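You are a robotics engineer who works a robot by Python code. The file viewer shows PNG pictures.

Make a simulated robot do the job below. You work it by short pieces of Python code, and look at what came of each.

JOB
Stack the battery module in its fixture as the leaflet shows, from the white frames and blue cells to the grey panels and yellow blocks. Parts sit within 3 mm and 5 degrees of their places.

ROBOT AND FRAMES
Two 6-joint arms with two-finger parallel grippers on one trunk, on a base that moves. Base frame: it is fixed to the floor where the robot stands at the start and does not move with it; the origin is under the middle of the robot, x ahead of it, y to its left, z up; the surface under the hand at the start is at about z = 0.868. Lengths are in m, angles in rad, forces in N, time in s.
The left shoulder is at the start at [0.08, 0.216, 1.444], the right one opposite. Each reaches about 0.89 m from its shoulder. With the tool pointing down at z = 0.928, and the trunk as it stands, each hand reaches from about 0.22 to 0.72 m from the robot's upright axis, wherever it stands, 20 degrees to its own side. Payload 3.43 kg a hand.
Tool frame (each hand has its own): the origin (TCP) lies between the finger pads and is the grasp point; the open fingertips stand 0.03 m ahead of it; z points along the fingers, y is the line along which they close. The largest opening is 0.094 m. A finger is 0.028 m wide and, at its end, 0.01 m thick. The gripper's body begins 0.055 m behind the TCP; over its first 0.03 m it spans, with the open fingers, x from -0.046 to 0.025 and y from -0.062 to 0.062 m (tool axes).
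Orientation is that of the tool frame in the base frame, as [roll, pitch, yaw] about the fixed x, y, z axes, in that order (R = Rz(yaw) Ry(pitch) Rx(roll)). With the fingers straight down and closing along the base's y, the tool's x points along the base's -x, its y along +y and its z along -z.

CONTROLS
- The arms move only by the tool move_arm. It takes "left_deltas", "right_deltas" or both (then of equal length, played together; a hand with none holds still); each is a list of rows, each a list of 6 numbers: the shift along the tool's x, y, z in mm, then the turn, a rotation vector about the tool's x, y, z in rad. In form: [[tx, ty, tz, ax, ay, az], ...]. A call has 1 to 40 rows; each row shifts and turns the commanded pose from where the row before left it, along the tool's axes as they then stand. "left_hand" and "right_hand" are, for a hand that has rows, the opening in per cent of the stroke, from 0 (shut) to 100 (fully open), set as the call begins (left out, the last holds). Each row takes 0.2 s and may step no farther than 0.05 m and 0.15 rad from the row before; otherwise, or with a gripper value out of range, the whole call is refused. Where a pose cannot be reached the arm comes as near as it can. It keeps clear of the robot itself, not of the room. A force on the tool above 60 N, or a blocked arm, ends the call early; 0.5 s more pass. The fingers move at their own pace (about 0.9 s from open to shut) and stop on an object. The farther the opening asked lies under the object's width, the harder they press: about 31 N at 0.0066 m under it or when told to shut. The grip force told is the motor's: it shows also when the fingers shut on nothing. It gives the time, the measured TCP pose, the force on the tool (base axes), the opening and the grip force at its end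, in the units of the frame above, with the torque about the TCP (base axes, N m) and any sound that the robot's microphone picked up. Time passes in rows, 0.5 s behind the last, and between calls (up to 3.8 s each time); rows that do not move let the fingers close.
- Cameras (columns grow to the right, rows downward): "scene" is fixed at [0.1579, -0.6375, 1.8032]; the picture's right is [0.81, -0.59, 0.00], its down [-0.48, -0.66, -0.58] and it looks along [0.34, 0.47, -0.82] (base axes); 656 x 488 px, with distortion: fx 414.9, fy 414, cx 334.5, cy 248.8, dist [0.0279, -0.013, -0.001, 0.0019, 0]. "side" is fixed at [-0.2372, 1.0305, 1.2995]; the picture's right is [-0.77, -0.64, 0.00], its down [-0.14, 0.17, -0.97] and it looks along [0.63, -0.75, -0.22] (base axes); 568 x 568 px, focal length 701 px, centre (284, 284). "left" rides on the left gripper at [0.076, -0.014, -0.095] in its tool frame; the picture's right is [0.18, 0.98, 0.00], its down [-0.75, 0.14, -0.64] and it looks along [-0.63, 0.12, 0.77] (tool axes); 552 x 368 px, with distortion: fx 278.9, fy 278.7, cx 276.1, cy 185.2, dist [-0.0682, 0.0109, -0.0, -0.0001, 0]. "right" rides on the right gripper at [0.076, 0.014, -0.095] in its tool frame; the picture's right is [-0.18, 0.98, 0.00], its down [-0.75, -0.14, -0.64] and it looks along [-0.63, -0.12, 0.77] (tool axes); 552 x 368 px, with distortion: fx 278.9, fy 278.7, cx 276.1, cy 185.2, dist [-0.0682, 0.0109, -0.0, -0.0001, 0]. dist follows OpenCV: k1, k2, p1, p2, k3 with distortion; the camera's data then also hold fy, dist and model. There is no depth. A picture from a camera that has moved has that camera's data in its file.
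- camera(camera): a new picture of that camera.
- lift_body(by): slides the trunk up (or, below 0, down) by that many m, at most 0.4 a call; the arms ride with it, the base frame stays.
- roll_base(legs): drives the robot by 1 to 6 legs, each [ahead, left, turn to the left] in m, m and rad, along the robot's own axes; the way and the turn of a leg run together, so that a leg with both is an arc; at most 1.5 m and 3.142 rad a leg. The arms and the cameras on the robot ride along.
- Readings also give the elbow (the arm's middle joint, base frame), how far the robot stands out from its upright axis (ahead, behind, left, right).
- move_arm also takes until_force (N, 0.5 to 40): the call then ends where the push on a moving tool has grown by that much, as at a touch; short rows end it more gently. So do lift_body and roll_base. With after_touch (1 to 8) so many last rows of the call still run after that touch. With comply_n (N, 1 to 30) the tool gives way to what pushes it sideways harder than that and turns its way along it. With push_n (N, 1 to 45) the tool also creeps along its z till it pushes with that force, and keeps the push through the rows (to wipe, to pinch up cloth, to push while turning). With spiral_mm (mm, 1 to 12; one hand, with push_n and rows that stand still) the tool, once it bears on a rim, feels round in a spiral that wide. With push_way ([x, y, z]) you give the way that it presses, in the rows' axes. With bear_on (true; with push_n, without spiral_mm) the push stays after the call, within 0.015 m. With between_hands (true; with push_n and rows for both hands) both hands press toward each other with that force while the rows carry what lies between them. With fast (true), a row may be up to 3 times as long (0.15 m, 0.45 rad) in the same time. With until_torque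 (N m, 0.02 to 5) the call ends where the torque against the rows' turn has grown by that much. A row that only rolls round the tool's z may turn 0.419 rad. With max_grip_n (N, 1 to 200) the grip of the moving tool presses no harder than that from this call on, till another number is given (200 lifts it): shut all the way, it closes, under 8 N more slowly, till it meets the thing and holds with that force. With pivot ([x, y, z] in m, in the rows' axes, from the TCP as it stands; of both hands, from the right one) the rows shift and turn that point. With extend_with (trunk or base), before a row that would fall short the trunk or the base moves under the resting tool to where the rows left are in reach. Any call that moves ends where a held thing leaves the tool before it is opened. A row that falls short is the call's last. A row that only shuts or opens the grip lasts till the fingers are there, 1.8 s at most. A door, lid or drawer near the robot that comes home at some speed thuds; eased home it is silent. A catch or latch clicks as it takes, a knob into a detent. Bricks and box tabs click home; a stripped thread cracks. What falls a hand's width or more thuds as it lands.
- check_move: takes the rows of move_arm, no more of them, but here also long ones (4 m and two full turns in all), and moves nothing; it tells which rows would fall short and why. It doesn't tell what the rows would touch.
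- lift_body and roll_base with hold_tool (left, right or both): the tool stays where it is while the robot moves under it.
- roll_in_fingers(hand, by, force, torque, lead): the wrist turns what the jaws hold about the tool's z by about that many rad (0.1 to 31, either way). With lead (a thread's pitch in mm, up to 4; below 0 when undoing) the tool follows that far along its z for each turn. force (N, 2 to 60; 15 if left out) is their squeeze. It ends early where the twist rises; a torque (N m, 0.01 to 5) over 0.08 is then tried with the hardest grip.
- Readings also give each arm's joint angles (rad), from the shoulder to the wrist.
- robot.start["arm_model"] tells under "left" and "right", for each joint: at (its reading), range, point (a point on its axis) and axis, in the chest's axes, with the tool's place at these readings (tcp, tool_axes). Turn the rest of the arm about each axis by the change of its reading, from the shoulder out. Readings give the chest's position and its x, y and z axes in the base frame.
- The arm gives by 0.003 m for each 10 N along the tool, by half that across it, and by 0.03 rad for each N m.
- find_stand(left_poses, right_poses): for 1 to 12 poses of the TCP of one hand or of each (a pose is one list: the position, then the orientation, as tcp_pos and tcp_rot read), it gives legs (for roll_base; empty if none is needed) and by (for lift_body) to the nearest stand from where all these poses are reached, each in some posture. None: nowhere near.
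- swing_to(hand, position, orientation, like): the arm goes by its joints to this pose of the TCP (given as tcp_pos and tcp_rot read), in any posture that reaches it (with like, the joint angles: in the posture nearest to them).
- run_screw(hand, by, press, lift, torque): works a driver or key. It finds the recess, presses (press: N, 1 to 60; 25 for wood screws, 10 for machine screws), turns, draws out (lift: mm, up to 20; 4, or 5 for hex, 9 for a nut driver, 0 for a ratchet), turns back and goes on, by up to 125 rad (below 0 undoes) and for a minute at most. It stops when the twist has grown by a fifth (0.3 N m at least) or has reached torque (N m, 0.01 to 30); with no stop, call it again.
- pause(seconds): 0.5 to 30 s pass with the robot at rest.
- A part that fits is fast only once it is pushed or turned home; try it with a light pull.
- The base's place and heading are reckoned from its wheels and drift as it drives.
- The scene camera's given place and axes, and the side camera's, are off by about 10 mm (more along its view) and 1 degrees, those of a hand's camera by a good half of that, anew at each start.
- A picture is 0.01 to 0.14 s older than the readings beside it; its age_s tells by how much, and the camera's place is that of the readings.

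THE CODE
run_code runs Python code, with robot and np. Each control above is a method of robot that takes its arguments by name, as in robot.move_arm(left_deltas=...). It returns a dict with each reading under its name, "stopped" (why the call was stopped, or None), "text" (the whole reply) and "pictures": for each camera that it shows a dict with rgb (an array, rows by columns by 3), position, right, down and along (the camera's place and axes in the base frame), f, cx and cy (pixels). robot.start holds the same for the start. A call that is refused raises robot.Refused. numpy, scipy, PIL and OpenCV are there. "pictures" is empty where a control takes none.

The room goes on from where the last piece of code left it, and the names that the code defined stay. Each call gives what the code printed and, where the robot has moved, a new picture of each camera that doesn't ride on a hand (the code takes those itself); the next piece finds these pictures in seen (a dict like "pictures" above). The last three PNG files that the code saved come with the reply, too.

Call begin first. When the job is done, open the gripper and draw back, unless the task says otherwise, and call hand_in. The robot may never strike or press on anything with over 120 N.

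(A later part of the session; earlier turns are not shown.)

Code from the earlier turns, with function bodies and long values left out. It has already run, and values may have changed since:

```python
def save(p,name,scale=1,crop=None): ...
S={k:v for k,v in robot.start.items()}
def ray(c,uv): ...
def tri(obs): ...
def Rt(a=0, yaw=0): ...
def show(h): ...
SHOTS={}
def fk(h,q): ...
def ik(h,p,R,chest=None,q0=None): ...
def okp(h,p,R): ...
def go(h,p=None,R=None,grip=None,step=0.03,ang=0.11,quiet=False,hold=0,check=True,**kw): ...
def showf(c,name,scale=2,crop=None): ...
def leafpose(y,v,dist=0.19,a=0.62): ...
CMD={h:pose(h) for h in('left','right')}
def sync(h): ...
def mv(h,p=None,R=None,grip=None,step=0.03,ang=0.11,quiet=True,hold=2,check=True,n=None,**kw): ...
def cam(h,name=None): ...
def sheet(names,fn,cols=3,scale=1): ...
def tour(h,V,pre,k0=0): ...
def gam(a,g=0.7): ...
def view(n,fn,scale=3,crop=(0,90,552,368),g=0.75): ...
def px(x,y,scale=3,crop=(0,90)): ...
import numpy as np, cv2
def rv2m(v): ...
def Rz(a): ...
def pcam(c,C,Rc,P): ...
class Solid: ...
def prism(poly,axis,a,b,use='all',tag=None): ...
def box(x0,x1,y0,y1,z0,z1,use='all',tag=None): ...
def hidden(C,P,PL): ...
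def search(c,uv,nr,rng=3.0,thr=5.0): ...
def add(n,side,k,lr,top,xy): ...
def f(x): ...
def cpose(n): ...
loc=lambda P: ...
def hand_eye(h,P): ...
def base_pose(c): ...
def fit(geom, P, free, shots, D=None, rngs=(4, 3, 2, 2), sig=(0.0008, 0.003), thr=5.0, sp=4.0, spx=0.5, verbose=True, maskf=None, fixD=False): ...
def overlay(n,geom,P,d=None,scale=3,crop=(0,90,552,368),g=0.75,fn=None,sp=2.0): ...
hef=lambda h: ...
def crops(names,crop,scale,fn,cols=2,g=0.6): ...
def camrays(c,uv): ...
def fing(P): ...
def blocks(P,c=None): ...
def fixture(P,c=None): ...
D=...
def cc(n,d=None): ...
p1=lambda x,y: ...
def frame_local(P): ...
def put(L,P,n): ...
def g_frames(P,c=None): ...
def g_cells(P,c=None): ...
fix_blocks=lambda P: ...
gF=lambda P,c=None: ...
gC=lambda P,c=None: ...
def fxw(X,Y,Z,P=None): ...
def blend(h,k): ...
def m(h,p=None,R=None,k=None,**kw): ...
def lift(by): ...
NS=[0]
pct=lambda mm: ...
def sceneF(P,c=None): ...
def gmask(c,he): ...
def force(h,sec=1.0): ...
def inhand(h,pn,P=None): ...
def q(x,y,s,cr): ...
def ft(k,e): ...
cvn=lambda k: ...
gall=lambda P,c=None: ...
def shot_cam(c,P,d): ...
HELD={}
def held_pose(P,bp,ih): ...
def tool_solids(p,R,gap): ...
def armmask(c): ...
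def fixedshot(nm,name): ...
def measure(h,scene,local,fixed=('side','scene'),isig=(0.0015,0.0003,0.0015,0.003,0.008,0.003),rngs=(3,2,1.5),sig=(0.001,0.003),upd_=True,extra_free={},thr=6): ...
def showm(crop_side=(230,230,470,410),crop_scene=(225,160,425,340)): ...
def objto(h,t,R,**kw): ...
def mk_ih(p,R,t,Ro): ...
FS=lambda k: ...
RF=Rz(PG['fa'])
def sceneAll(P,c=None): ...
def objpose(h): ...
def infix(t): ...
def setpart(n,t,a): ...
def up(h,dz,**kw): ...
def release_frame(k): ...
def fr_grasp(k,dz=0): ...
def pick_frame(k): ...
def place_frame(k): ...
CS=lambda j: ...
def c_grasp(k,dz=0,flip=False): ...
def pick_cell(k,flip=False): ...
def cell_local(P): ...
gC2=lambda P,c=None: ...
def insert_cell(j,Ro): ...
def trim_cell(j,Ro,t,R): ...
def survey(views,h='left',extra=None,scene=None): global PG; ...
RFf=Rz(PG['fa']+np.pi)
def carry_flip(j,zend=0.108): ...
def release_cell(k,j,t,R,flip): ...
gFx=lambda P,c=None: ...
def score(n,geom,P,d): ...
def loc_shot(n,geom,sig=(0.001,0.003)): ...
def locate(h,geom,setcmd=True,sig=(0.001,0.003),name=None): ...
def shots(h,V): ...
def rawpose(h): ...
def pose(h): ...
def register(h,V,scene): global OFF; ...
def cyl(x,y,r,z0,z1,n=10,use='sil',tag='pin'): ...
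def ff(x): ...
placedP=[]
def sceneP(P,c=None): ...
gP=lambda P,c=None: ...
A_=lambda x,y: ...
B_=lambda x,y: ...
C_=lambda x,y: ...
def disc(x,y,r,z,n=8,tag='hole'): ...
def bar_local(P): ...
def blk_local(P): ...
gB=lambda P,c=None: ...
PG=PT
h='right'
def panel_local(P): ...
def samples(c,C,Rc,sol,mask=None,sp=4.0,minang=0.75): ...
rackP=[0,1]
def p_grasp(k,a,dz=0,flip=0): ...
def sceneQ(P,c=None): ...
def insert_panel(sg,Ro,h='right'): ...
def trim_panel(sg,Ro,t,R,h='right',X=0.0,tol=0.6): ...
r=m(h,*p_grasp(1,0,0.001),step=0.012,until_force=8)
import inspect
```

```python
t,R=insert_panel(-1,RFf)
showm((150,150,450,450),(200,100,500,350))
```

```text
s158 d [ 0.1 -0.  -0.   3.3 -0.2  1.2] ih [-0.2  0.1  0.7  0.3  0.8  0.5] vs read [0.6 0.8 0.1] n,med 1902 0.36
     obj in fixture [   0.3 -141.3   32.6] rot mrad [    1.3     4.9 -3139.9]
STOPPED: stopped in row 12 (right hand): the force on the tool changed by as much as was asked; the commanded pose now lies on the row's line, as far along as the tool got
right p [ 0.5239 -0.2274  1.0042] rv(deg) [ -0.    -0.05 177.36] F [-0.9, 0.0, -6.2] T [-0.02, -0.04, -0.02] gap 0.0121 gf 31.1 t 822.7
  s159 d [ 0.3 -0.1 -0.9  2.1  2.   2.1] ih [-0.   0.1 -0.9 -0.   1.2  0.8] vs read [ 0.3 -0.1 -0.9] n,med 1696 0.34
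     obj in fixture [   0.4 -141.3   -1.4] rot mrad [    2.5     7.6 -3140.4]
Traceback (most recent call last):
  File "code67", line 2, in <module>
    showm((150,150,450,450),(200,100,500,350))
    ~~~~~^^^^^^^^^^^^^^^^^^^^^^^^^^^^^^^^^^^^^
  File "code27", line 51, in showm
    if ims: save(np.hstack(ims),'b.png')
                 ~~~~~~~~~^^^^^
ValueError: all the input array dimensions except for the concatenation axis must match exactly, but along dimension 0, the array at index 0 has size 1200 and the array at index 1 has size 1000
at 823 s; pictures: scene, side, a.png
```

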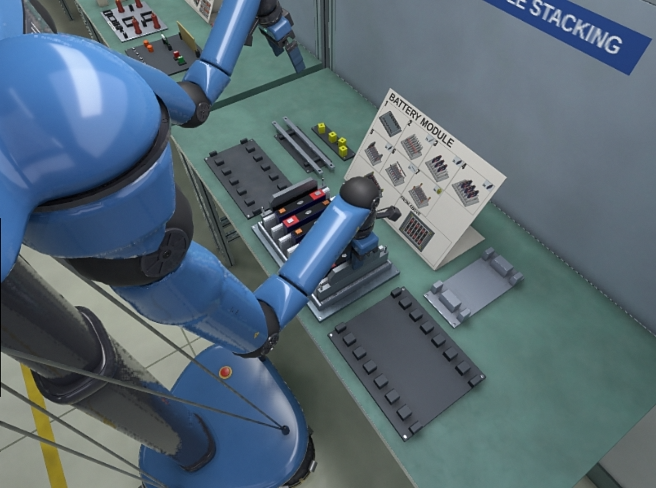

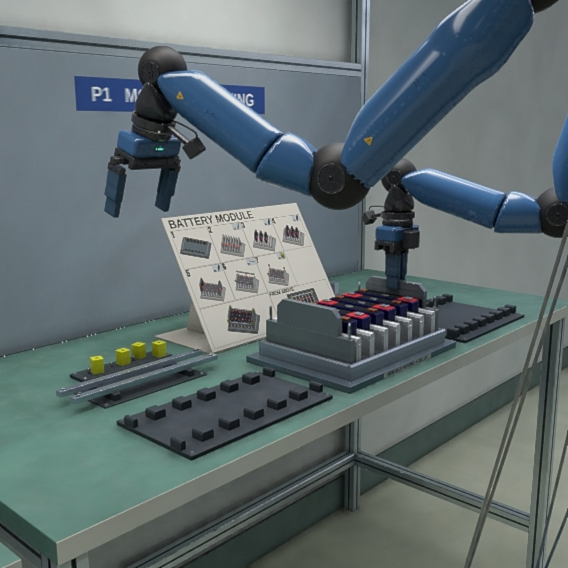

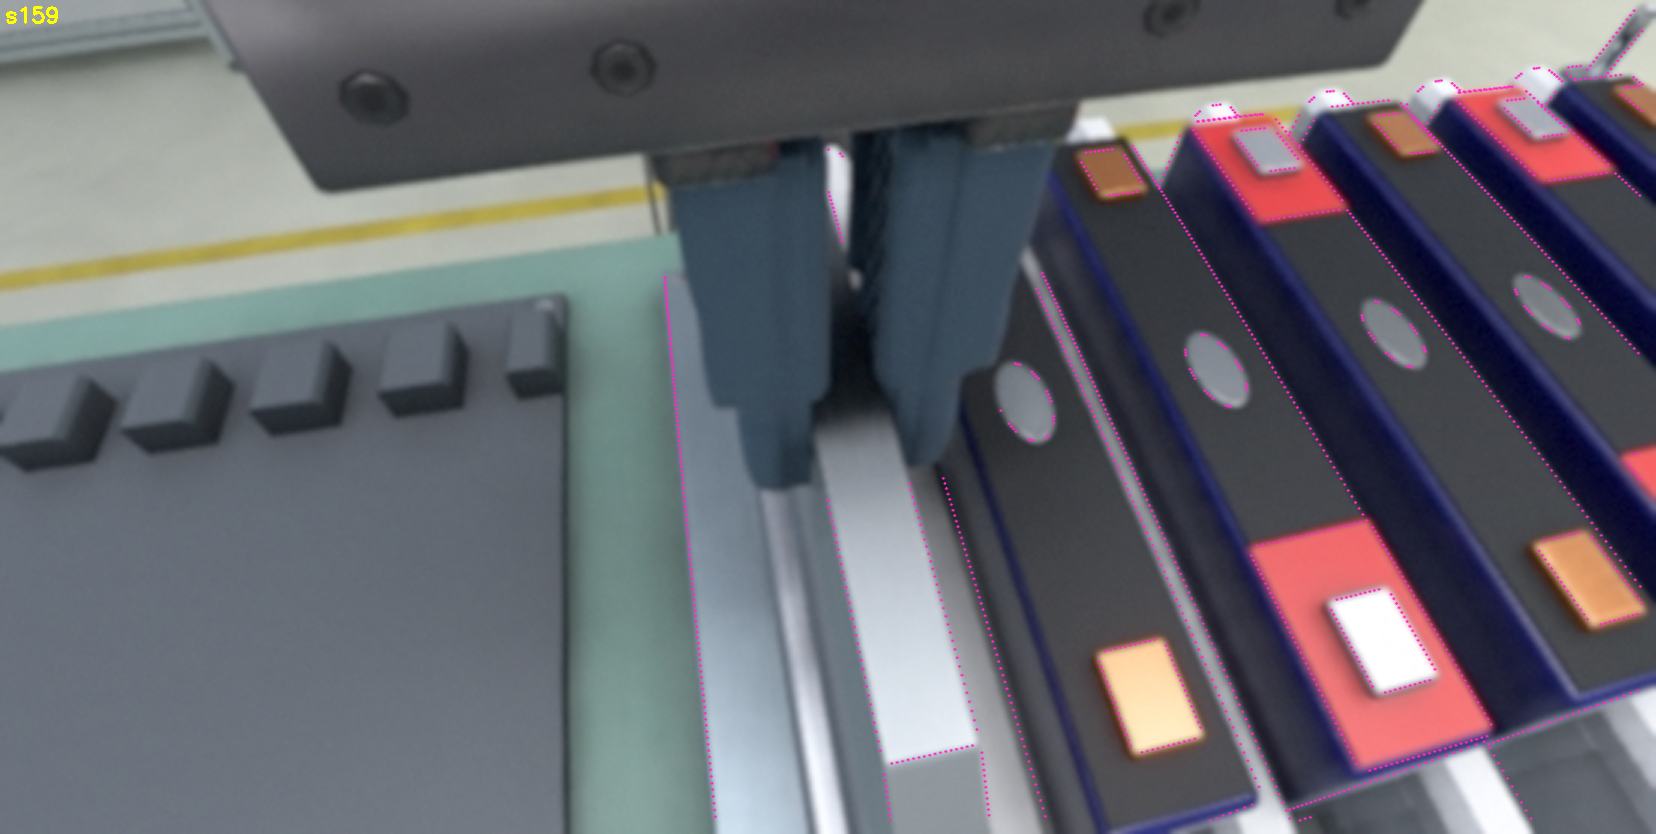

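```python
t,R=trim_panel(-1,RFf,t,R,tol=1.0)
print(infix(t), infix(t+R[:,2]*0.06))
r=robot.pause(seconds=0.6); print(r['text'][:600])
```

```text
err [ 0.3  0.  -1.4]
[   0.4 -141.3   -1.4] [   0.3 -141.6   58.6]
t: 823.3
left_tcp_pos: [0.6985, 0.3007, 1.1995]
left_tcp_rot: [-3.14, 0.347, -3.139]
left_force: [0.0, -1.1, 0.2]
left_mean force: [-0.47, 0.35, 0.23]
left_wrist_torque: [0.01, -0.02, -0.01]
left_finger_gap: 0.0938
left_finger_force: 0.1
left_joint angles: [0.391, 0.639, 0.0, 1.557, 0.138, -1.873, -0.332]
left_elbow: [0.3687, 0.193, 1.2376]
right_tcp_pos: [0.5231, -0.2273, 1.0042]
right_tcp_rot: [-3.141, 0.0, -0.044]
right_force: [-3.1, -0.6, -3.7]
right_mean force: [-1.3, 0.03, -4.63]
right_wrist_torque: [0.0, 0.06, -0.01]
right_finger_gap: 0.0121
right_finger_force: 31.0
right_joint angles:
at 823 s; pictures: scene, side
```

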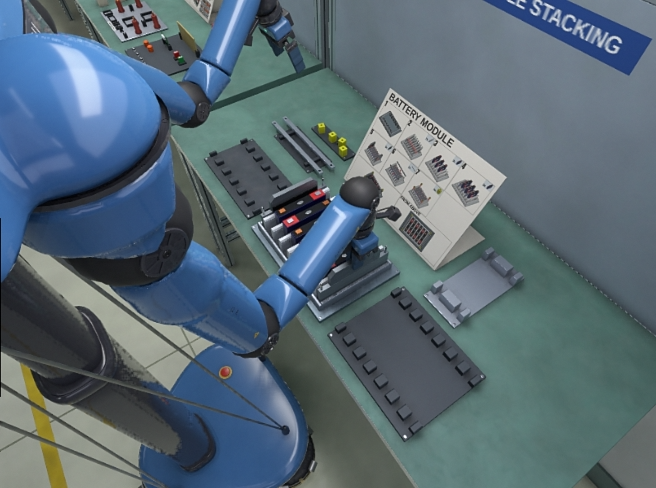

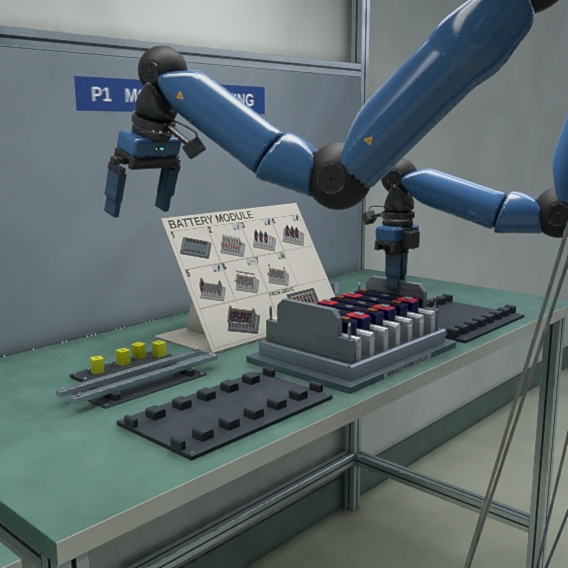

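```python
tt=t.copy(); tt[2]=0.874
m(h,grip=pct(22),hold=4); show(h)
up(h,0.025,step=0.006); show(h)
up(h,0.012); show(h)
setpart('P1',tt,PG['fa']+np.pi); placedP.append(1)
print(CMD[h][0])
```

```text
right p [ 0.5243 -0.2273  1.0038] rv(deg) [ -0.    -0.05 177.36] F [0.1, 0.0, -1.6] T [-0.02, -0.01, -0.01] gap 0.022 gf 0.0 t 824.6
right p [ 0.5237 -0.2266  1.0291] rv(deg) [ -0.    -0.05 177.36] F [0.0, 0.7, 0.7] T [-0.01, -0.02, -0.01] gap 0.022 gf 0.1 t 826.6
right p [ 0.5246 -0.2265  1.0402] rv(deg) [ -0.    -0.05 177.36] F [-1.7, 0.4, -0.4] T [0.01, 0.01, -0.01] gap 0.022 gf 0.0 t 827.3
[ 0.5242 -0.2275  1.0403]
at 827 s; pictures: scene, side
```

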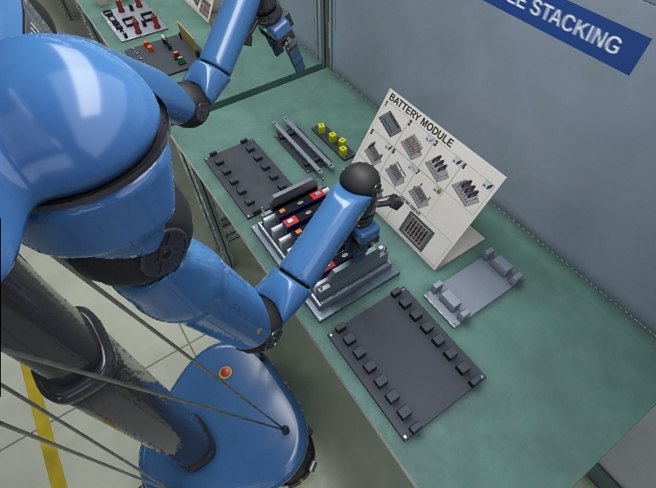

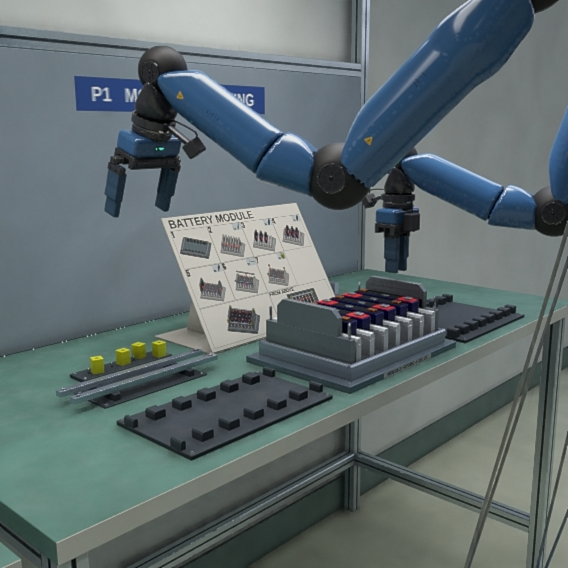

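```python
h='right'
LR=[]
def snap(h):
    NS[0]+=1; n=f's{NS[0]}'; cam(h,n); return n
m(h,[0.56,-0.26,1.045],Rt(0,np.pi-0.045),grip=100); LR.append(snap(h))
for p,yw in (([0.56,-0.29,1.05],np.pi*0.75),([0.55,-0.30,1.05],np.pi*0.5),([0.53,-0.28,1.05],np.pi*0.25),([0.47,-0.25,1.04],0.0)):
    try:
        m(h,p,Rt(0,yw)); LR.append(snap(h)); show(h)
    except RuntimeError as e: print('fail',p,yw,str(e)[:300]); break
print(LR)
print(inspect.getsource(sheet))
sheet(LR)
```

```text
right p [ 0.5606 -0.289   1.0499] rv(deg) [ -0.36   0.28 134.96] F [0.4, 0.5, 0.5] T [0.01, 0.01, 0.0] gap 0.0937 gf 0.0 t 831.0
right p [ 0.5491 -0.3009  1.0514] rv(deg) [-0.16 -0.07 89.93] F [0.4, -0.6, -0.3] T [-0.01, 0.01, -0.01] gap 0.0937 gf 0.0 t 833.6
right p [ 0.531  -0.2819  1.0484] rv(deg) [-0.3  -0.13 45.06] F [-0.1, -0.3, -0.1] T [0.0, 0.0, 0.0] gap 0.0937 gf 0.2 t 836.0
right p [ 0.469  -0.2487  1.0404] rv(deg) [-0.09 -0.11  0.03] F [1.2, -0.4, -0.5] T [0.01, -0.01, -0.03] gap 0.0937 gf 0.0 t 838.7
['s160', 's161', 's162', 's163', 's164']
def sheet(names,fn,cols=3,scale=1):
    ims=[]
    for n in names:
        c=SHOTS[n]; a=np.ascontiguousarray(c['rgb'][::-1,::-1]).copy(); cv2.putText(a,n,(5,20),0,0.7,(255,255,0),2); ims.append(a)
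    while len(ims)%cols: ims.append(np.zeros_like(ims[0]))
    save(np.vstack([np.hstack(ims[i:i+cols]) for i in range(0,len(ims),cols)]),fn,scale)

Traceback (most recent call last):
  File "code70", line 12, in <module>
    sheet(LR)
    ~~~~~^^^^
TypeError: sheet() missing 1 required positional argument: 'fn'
at 839 s; pictures: scene, side
```

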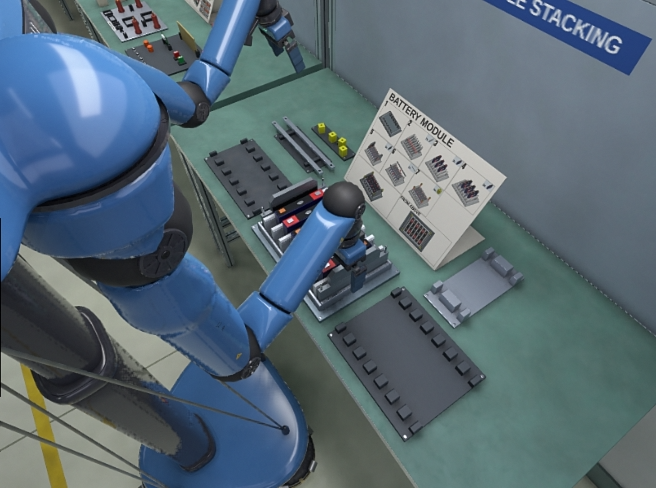

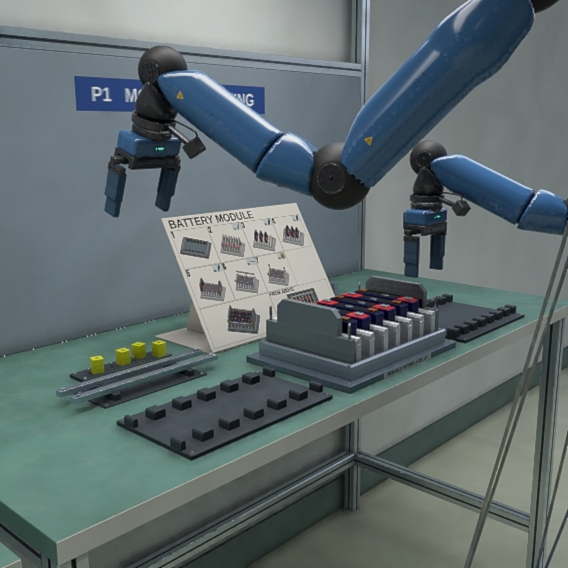

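```python
sheet(LR,'a.png',cols=3)
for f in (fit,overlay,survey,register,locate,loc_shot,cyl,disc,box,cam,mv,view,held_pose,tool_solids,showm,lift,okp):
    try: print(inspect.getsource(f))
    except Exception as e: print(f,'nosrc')
print({k:round(v,5) for k,v in PG.items() if k[0] in 'PBY'})
```

```text
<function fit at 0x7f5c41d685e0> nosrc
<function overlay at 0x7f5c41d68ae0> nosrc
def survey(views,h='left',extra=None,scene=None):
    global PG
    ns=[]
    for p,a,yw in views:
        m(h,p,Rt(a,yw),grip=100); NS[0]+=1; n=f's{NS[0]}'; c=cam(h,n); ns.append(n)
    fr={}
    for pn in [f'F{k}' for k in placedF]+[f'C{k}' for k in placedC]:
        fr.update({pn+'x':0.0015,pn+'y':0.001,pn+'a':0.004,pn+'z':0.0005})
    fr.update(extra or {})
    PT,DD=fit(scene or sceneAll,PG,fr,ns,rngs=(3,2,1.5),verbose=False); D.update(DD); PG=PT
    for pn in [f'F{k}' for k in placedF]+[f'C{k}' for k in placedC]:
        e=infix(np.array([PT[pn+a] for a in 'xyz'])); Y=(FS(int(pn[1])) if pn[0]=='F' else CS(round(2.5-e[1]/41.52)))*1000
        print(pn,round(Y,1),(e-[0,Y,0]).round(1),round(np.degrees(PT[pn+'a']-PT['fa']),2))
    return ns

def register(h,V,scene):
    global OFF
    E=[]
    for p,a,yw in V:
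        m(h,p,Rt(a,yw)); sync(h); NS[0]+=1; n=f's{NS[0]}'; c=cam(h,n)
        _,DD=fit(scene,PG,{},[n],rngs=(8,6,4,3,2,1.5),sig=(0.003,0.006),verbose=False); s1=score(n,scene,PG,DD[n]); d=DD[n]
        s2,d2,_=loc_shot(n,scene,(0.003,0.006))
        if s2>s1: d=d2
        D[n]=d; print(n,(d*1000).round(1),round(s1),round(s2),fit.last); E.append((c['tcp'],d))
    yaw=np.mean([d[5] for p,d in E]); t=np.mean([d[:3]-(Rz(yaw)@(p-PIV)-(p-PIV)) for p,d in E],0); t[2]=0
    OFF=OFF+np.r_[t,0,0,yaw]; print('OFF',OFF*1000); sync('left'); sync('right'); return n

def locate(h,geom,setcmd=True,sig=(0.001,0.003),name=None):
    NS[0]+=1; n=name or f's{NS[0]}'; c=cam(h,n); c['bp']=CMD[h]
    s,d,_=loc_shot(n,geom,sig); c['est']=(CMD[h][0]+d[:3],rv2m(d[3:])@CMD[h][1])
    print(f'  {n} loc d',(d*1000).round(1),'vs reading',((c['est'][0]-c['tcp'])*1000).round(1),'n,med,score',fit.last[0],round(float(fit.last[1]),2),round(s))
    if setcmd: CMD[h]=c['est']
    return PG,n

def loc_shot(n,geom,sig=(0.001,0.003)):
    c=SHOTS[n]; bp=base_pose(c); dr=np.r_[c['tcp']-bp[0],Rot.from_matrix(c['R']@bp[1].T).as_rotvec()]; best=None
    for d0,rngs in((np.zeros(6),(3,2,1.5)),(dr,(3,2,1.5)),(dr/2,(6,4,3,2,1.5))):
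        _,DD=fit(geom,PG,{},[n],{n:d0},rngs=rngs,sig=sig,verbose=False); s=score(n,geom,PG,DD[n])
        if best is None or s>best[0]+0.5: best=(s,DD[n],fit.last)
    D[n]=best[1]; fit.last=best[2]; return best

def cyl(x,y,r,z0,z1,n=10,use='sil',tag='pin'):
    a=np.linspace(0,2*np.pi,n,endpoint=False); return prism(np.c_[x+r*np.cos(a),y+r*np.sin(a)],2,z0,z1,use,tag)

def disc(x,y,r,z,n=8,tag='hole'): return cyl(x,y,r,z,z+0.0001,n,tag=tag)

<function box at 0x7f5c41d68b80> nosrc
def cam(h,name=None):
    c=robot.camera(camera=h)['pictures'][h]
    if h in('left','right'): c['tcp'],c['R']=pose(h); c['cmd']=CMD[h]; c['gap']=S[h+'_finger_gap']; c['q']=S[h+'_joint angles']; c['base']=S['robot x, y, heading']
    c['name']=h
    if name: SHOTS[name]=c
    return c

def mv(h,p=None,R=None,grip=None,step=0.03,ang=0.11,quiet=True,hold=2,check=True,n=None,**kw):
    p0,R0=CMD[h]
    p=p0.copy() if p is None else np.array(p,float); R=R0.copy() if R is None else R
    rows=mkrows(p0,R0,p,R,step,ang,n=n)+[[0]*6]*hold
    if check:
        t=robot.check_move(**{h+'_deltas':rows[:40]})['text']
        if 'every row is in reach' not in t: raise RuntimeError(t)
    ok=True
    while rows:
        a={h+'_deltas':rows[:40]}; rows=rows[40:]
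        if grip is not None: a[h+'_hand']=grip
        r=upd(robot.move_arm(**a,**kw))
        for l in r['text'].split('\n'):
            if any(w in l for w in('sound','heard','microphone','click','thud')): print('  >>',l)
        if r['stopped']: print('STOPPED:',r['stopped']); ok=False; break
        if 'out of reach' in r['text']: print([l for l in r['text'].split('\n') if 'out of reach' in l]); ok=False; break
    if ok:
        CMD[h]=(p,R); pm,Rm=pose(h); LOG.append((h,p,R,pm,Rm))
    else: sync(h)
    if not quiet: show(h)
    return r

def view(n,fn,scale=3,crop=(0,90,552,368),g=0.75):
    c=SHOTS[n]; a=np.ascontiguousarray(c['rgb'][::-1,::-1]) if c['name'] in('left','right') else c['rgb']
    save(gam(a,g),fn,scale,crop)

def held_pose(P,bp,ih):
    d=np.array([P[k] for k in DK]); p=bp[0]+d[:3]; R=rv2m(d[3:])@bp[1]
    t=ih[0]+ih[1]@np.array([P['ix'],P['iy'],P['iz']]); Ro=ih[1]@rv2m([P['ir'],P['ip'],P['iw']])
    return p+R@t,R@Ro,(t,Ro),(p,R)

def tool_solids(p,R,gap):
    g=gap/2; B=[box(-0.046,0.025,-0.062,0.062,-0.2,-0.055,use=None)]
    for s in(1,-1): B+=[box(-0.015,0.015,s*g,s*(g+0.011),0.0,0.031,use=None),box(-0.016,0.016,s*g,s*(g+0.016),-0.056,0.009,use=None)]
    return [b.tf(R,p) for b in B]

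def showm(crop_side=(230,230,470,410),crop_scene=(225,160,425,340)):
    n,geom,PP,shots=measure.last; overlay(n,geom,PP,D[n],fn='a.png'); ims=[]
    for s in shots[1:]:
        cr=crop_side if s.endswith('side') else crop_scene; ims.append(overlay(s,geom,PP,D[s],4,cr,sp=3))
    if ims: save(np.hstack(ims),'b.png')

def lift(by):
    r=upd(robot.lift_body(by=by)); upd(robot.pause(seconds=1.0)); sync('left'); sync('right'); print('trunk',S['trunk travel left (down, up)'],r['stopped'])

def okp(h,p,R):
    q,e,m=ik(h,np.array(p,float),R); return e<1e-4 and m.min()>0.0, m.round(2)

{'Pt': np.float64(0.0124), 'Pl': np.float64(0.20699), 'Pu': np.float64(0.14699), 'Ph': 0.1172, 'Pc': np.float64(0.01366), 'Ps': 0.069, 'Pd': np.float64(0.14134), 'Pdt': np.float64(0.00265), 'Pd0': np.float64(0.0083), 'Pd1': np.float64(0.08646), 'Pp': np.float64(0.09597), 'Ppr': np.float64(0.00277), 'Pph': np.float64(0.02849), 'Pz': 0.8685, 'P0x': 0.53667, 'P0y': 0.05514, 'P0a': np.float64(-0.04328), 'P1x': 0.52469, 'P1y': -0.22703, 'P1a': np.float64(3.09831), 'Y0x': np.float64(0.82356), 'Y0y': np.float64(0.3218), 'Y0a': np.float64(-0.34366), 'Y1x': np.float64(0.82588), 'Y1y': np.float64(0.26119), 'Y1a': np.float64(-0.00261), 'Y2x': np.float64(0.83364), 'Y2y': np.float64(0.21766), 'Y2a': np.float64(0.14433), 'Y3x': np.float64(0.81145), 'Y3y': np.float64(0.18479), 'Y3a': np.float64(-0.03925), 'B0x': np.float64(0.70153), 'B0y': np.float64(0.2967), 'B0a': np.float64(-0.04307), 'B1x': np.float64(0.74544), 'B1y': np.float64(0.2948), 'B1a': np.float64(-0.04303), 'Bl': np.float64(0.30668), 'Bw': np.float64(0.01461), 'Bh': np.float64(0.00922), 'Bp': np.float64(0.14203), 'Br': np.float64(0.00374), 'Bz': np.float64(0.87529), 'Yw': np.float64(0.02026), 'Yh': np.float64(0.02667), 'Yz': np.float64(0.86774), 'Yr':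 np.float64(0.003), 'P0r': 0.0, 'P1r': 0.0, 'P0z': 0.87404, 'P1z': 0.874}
at 839 s; pictures: a.png
```

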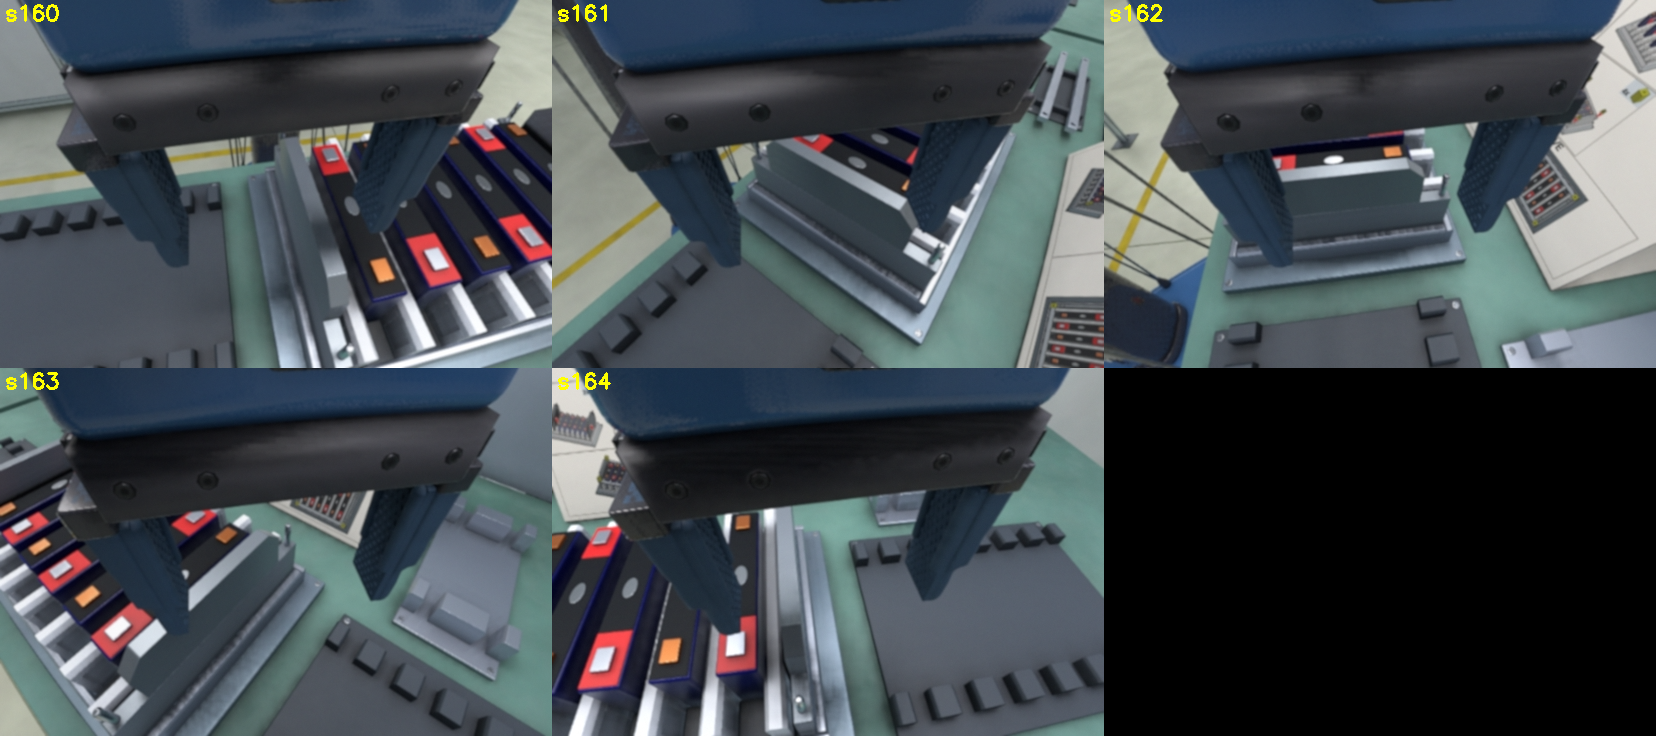

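```python
print({k:round(float(v),5) for k,v in PG.items() if k[0] not in 'PBY' and not (len(k)>1 and k[1].isdigit())})
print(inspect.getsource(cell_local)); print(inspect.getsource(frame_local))
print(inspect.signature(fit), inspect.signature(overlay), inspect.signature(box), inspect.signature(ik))
m('right',[0.55,-0.40,1.12],Rt(0.35,0)); m('right',[0.58,-0.50,1.2],Rt(0.5,-0.2)); show('right')
print(S['robot x, y, heading'], S['trunk travel left (down, up)'])
```

```text
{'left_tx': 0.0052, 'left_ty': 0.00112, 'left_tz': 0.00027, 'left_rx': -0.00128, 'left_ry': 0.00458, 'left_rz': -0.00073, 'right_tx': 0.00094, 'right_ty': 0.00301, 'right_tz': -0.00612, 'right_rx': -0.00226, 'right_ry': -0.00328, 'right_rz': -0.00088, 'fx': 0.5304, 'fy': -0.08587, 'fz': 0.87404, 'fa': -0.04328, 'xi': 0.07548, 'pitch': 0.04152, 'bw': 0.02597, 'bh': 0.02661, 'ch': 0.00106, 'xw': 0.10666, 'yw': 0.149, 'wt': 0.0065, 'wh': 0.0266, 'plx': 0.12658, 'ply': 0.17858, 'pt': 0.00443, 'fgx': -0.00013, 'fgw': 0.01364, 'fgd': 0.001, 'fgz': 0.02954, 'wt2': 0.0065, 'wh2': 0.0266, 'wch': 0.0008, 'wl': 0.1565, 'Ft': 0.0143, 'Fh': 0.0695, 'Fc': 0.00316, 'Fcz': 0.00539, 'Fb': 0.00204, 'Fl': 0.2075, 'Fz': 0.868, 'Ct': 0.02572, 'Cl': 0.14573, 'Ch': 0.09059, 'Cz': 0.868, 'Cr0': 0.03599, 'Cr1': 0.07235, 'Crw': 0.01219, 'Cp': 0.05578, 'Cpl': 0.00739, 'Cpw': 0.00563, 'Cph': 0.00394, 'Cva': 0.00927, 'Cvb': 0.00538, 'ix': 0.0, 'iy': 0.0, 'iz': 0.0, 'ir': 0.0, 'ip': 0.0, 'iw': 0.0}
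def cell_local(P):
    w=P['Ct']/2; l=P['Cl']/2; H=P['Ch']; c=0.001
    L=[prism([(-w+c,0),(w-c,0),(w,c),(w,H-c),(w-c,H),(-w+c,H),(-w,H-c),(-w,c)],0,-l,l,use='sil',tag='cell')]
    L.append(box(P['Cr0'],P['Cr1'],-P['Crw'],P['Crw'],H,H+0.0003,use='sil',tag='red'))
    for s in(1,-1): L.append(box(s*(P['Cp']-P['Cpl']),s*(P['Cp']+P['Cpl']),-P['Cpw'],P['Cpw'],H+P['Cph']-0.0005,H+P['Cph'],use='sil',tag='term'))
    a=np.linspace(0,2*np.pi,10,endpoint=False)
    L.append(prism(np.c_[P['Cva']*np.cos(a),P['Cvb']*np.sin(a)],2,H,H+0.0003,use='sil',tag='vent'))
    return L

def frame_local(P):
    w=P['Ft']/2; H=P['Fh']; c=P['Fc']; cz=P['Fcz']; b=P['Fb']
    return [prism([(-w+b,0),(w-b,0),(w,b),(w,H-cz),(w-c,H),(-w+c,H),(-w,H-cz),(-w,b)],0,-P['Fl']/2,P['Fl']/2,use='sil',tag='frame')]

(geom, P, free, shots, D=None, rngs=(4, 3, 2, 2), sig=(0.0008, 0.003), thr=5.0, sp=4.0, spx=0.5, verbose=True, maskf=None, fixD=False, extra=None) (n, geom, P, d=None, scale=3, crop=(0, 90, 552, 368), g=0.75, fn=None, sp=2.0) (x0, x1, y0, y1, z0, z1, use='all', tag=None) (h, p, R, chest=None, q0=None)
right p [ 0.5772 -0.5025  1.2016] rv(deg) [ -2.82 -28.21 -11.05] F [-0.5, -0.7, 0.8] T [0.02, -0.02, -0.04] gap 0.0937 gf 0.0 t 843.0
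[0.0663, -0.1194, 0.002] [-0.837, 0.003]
at 843 s; pictures: scene, side
```

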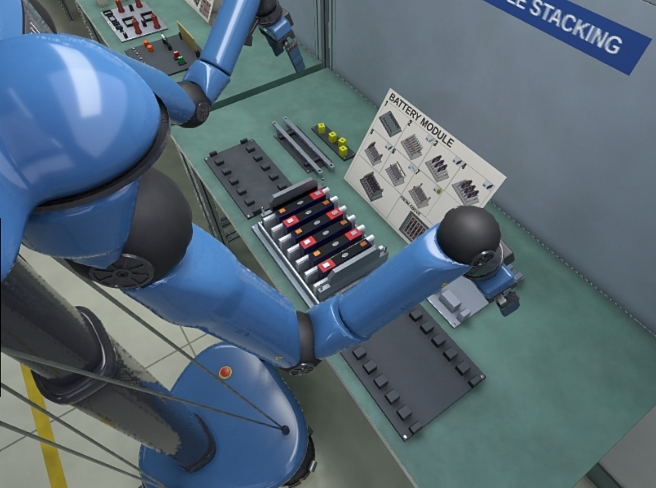

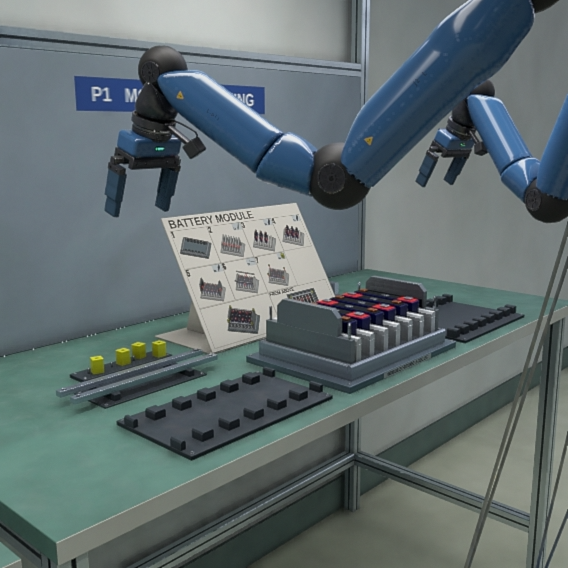

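```python
h='left'
m(h,[0.62,0.22,1.12],Rt(0.2,0),grip=100)
V=[([0.64,0.06,1.06],0,0),([0.55,0.07,1.05],0,0),([0.46,0.07,1.04],-0.0,0),([0.45,0.06,1.04],0,-0.8),([0.46,0.04,1.04],0,-1.57),([0.55,0.04,1.05],0,-1.57),([0.63,0.03,1.05],0,-1.57),
   ([0.60,-0.10,1.05],0.1,-1.57),([0.58,-0.20,1.05],0.2,-1.57),([0.45,-0.21,1.05],0.0,-1.57),([0.44,-0.21,1.05],0.0,-0.8),([0.44,-0.21,1.05],0.0,-0.1),([0.57,-0.20,1.06],0.15,-0.3)]
for p,a,yw in V: print(p,a,yw,okp(h,p,Rt(a,yw)))
```

```text
[0.64, 0.06, 1.06] 0 0 (np.True_, array([1.79, 1.58, 1.08, 2.86, 0.09, 2.93]))
[0.55, 0.07, 1.05] 0 0 (np.True_, array([1.8 , 1.33, 0.75, 2.86, 0.  , 2.93]))
[0.46, 0.07, 1.04] -0.0 0 (np.False_, array([ 1.78,  1.09,  0.49,  2.86, -0.01,  2.92]))
[0.45, 0.06, 1.04] 0 -0.8 (np.False_, array([ 1.75,  1.06,  0.46,  2.86, -0.01,  2.32]))
[0.46, 0.04, 1.04] 0 -1.57 (np.False_, array([ 1.69,  1.1 ,  0.5 ,  2.86, -0.01,  1.61]))
[0.55, 0.04, 1.05] 0 -1.57 (np.True_, array([1.73, 1.34, 0.76, 2.86, 0.01, 1.57]))
[0.63, 0.03, 1.05] 0 -1.57 (np.True_, array([1.73, 1.56, 1.07, 2.86, 0.11, 1.57]))
[0.6, -0.1, 1.05] 0.1 -1.57 (np.True_, array([1.5 , 1.55, 1.07, 2.76, 0.15, 1.83]))
[0.58, -0.2, 1.05] 0.2 -1.57 (np.True_, array([1.33, 1.6 , 1.15, 2.69, 0.25, 2.01]))
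[0.45, -0.21, 1.05] 0.0 -1.57 (np.True_, array([1.08, 1.41, 0.84, 2.86, 0.03, 2.22]))
[0.44, -0.21, 1.05] 0.0 -0.8 (np.True_, array([1.06, 1.39, 0.82, 2.86, 0.02, 3.  ]))
[0.44, -0.21, 1.05] 0.0 -0.1 (np.True_, array([1.06, 1.39, 0.82, 2.86, 0.02, 2.3 ]))
[0.57, -0.2, 1.06] 0.15 -0.3 (np.True_, array([1.24, 1.56, 1.06, 2.81, 0.23, 2.69]))
at 845 s; pictures: scene, side
```

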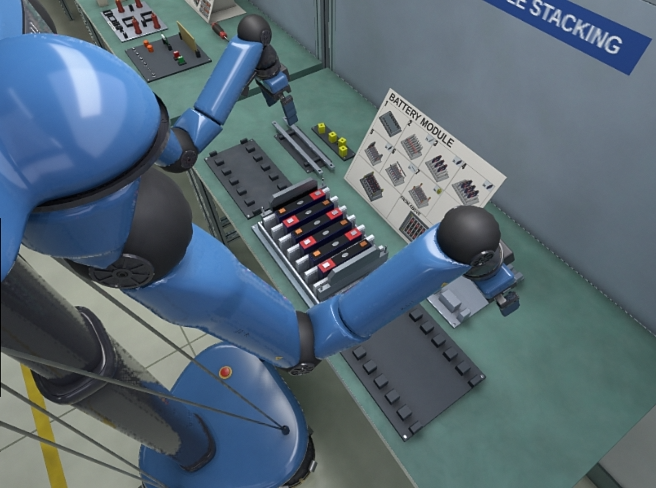

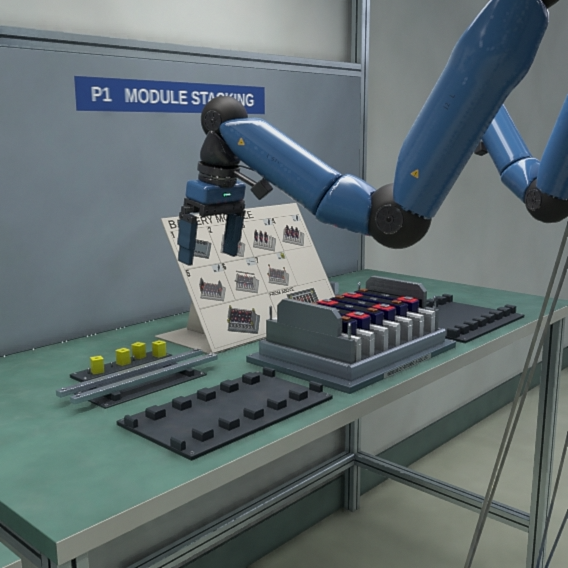

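```python
V=[([0.64,0.06,1.06],0,0),([0.55,0.07,1.05],0.05,0),([0.46,0.07,1.04],0.08,0),([0.46,0.06,1.04],0.1,-0.8),([0.47,0.03,1.03],0.0,-1.57),([0.55,0.03,1.04],0,-1.57),([0.63,0.03,1.045],0,-1.57),
   ([0.60,-0.10,1.045],0.0,-1.57),([0.58,-0.21,1.045],0.1,-1.57),([0.45,-0.22,1.04],0.0,-1.57),([0.44,-0.21,1.04],0.0,-0.8),([0.44,-0.21,1.04],0.0,-0.1),([0.59,-0.21,1.05],0.1,-0.3)]
LP=shots(h,V); print(LP)
sheet(LP,'a.png',cols=4)
```

```text
['s165', 's166', 's167', 's168', 's169', 's170', 's171', 's172', 's173', 's174', 's175', 's176', 's177']
at 871 s; pictures: scene, side
```

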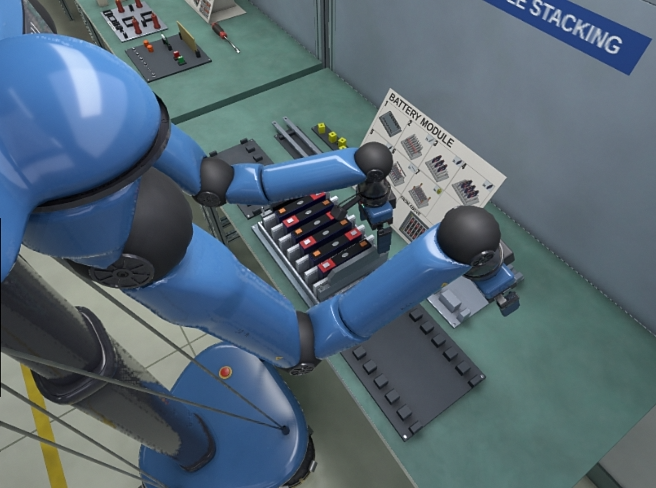

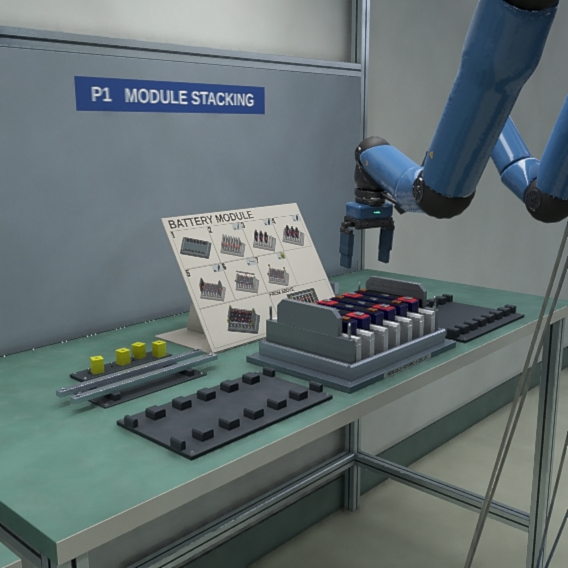

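```python
for n in LP+LR:
    s,d,_=loc_shot(n,sceneQ,(0.001,0.003)); print(n,(d*1000).round(1),round(s),fit.last[0],round(float(fit.last[1]),2))
def pinw(P,k,e):
    n=f'P{k}'; R=Rz(P[n+'a'])@rv2m([P.get(n+'r',0.),P.get(n+'p',0.),0]); return np.array([P[n+'x'],P[n+'y'],P[n+'z']])+R@np.array([e*P['Pp'],0,P['Ps']+P['Pph']])
import inspect
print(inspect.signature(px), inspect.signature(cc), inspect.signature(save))
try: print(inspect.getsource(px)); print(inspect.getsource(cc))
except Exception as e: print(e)
```

```text
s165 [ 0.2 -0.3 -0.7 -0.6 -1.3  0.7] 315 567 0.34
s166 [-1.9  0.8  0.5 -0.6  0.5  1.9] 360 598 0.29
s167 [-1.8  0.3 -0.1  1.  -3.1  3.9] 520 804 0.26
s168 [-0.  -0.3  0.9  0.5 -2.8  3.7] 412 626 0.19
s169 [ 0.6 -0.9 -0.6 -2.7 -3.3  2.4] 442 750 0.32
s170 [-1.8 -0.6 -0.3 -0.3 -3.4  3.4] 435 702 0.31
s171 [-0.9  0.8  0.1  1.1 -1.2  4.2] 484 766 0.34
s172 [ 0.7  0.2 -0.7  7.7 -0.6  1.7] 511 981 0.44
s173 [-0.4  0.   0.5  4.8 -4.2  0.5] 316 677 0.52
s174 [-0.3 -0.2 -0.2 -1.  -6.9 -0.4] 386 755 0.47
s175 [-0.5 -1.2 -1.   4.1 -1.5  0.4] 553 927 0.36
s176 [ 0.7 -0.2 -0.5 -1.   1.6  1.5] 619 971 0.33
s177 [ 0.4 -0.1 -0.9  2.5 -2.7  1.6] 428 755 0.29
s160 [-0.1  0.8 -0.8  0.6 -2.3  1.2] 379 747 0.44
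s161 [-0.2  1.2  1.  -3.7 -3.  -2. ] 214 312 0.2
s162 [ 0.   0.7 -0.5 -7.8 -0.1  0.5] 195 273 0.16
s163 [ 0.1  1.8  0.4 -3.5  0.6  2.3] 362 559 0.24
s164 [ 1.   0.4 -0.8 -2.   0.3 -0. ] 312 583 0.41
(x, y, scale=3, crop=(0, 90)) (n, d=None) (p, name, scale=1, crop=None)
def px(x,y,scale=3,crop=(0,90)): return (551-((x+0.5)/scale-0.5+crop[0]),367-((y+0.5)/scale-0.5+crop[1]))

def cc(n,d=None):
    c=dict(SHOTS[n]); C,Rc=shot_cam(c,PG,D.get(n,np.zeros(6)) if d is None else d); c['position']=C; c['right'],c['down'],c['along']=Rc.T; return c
at 871 s; pictures: none, as the robot has not moved
```

```python
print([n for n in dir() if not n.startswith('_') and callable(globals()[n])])
def projp(n,X,P=None,d=None):
    c=cc(n,d); X=np.atleast_2d(X); Rc=np.array([c['right'],c['down'],c['along']])
    K=np.array([[c['f'],0,c['cx']],[0,c.get('fy',c['f']),c['cy']],[0,0,1.]]); Xc=(X-c['position'])@Rc.T
    uv,_=cv2.projectPoints(Xc.reshape(-1,1,3),np.zeros(3),np.zeros(3),K,np.array(c.get('dist',[0]*5),float)); uv=uv.reshape(-1,2); uv[Xc[:,2]<0.01]=-999; return uv
def crops(items,geom,P,fn,half=30,scale=5,cols=6,g=0.75,draw=True):
    ims=[]
    for n,X,lab in items:
        u,v=projp(n,X)[0]; c=SHOTS[n]; H,W=c['rgb'].shape[:2]
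        if c['name'] in('left','right'): u,v=W-1-u,H-1-v
        if not(5<u<W-5 and 5<v<H-5): continue
        x0=int(np.clip(u-half,0,W-2*half)); y0=int(np.clip(v-half,0,H-2*half))
        im=overlay(n,geom if draw else (lambda P,c=None:[box(9,9.1,9,9.1,9,9.1)]),P,D[n],scale,(x0,y0,x0+2*half,y0+2*half),g,sp=3).copy()
        cv2.putText(im,lab,(5,40),0,0.6,(0,255,0),2); ims.append(im)
    while len(ims)%cols: ims.append(np.zeros_like(ims[0]))
    save(np.vstack([np.hstack(ims[i:i+cols]) for i in range(0,len(ims),cols)]),fn)
items=[]
for k,e,lab in((0,-1,'nearL'),(0,1,'farL'),(1,1,'nearR'),(1,-1,'farR')):
    X=pinw(PG,k,e)-[0,0,0.012]
    for n in LP+LR:
        if np.linalg.norm(cc(n)['position']-X)<0.24: items.append((n,X,lab))
crops(items,sceneQ,PG,'a.png',half=32,scale=4,cols=6)
```

```text
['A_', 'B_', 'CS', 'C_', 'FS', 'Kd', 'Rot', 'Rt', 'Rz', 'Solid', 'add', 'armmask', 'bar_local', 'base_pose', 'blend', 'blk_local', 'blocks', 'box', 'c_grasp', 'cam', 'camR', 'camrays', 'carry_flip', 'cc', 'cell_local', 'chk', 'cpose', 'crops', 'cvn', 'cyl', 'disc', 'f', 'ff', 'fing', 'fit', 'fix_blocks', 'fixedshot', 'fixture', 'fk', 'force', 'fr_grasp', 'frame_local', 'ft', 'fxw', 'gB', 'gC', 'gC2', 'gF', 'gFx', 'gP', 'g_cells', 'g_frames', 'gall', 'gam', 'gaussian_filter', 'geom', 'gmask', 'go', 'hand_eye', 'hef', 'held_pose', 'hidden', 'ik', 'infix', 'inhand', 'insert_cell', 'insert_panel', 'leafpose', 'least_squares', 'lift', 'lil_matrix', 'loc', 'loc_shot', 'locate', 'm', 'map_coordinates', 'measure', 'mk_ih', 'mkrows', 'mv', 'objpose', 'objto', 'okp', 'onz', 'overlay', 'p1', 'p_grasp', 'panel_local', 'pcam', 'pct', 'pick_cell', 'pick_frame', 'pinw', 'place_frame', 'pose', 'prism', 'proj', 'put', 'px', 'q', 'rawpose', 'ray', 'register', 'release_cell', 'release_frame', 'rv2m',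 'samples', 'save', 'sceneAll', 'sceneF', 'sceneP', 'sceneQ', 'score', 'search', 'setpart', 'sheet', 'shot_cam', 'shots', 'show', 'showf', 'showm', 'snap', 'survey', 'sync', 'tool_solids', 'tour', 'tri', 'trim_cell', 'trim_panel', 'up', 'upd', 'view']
at 871 s; pictures: a.png
```

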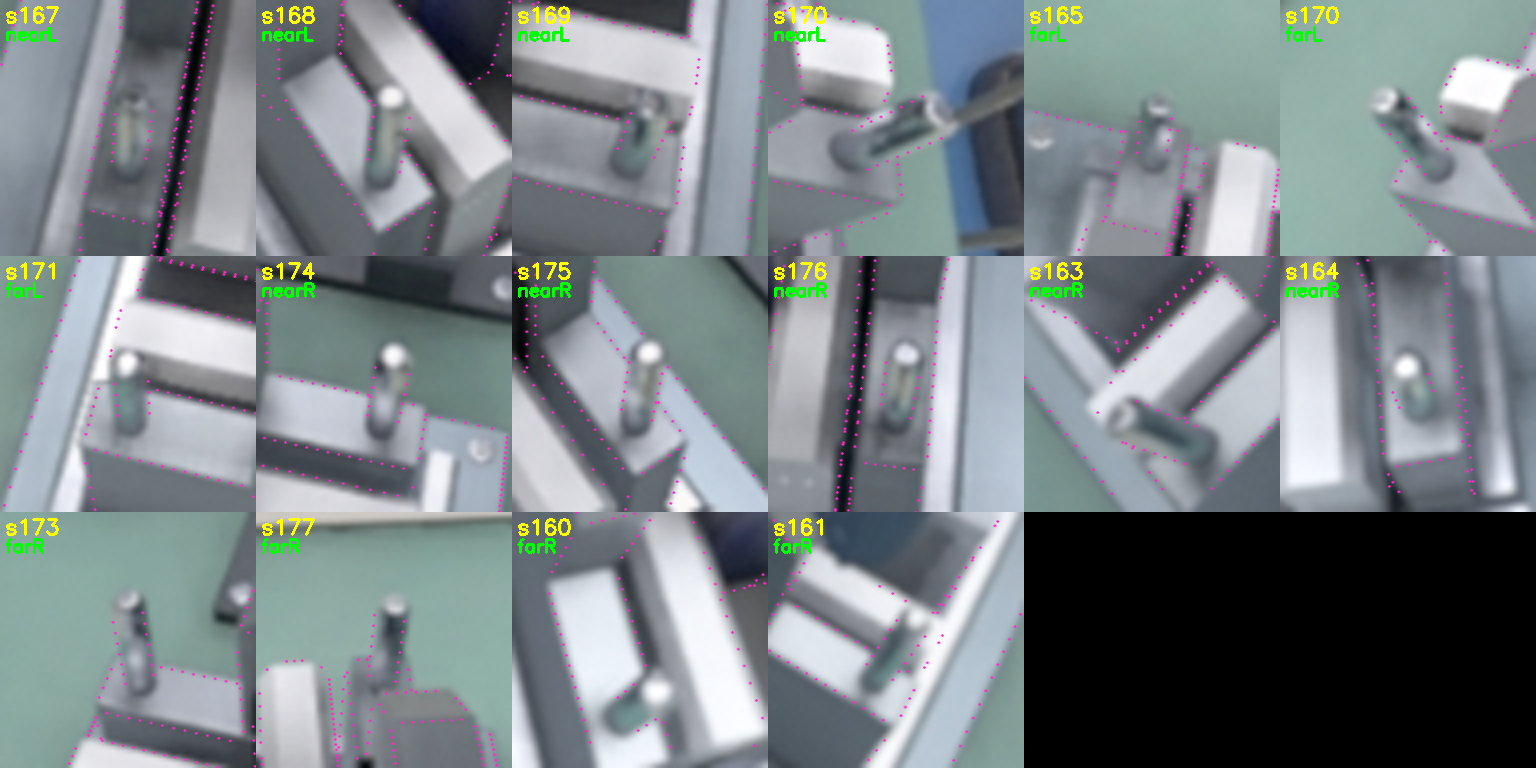

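```python
for k in(0,1):
    PG.setdefault(f'P{k}p',0.0)
fr={f'P{k}{a}':s for k in(0,1) for a,s in(('x',0.002),('y',0.002),('a',0.01),('r',0.02))}
fr.update({'Pp':0.001,'Ppr':0.0005,'Pph':0.002,'Ps':0.001,'Pt':0.0005,'Pl':0.001,'Pu':0.001,'Ph':0.001})
PT,DD=fit(sceneQ,PG,fr,LP+LR,dict(D),rngs=(3,2,1.5,1.5),sig=(0.001,0.003),verbose=False,sp=2.5)
print(fit.last)
for k in fr: print(k,round(PG[k]*1000,2),'->',round(PT[k]*1000,2))
D.update(DD)
for k,e,lab in((0,-1,'nearL'),(0,1,'farL'),(1,1,'nearR'),(1,-1,'farR')): print(lab,infix(pinw(PT,k,e)).round(2))
# manual tops (sheet px)
tops={'nearL':[('s167',(136,101)),('s168',(391-256,97)),('s169',(648-512,103)),('s170',(934-768,108))],
      'farL':[('s165',(1158-1024,103)),('s170',(1385-1280,101)),('s171',(127,361-256))],
      'nearR':[('s174',(394-256,355-256)),('s175',(649-512,353-256)),('s176',(906-768,353-256)),('s163',(1122-1024,415-256)),('s164',(1406-1280,367-256))],
      'farR':[('s173',(129,601-512)),('s177',(394-256,605-512)),('s160',(657-512,691-512))]}
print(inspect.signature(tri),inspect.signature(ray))
TOP={}
for k,e,lab in((0,-1,'nearL'),(0,1,'farL'),(1,1,'nearR'),(1,-1,'farR')):
    obs=[]
    for n,(sx,sy) in tops[lab]:
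        X=[it[1] for it in items if it[0]==n and it[2]==lab][0]
        obs.append((n,sx,sy))
    TOP[lab]=obs
```

```text
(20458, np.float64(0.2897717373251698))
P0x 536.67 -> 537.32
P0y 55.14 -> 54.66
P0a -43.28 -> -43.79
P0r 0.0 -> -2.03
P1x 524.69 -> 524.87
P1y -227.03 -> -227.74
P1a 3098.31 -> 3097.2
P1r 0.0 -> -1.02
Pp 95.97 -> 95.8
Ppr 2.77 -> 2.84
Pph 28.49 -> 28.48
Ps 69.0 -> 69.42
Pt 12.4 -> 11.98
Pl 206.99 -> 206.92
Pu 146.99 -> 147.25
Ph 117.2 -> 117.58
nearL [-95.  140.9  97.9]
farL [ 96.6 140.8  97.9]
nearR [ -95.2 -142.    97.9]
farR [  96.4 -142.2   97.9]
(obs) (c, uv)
at 871 s; pictures: none, as the robot has not moved
```

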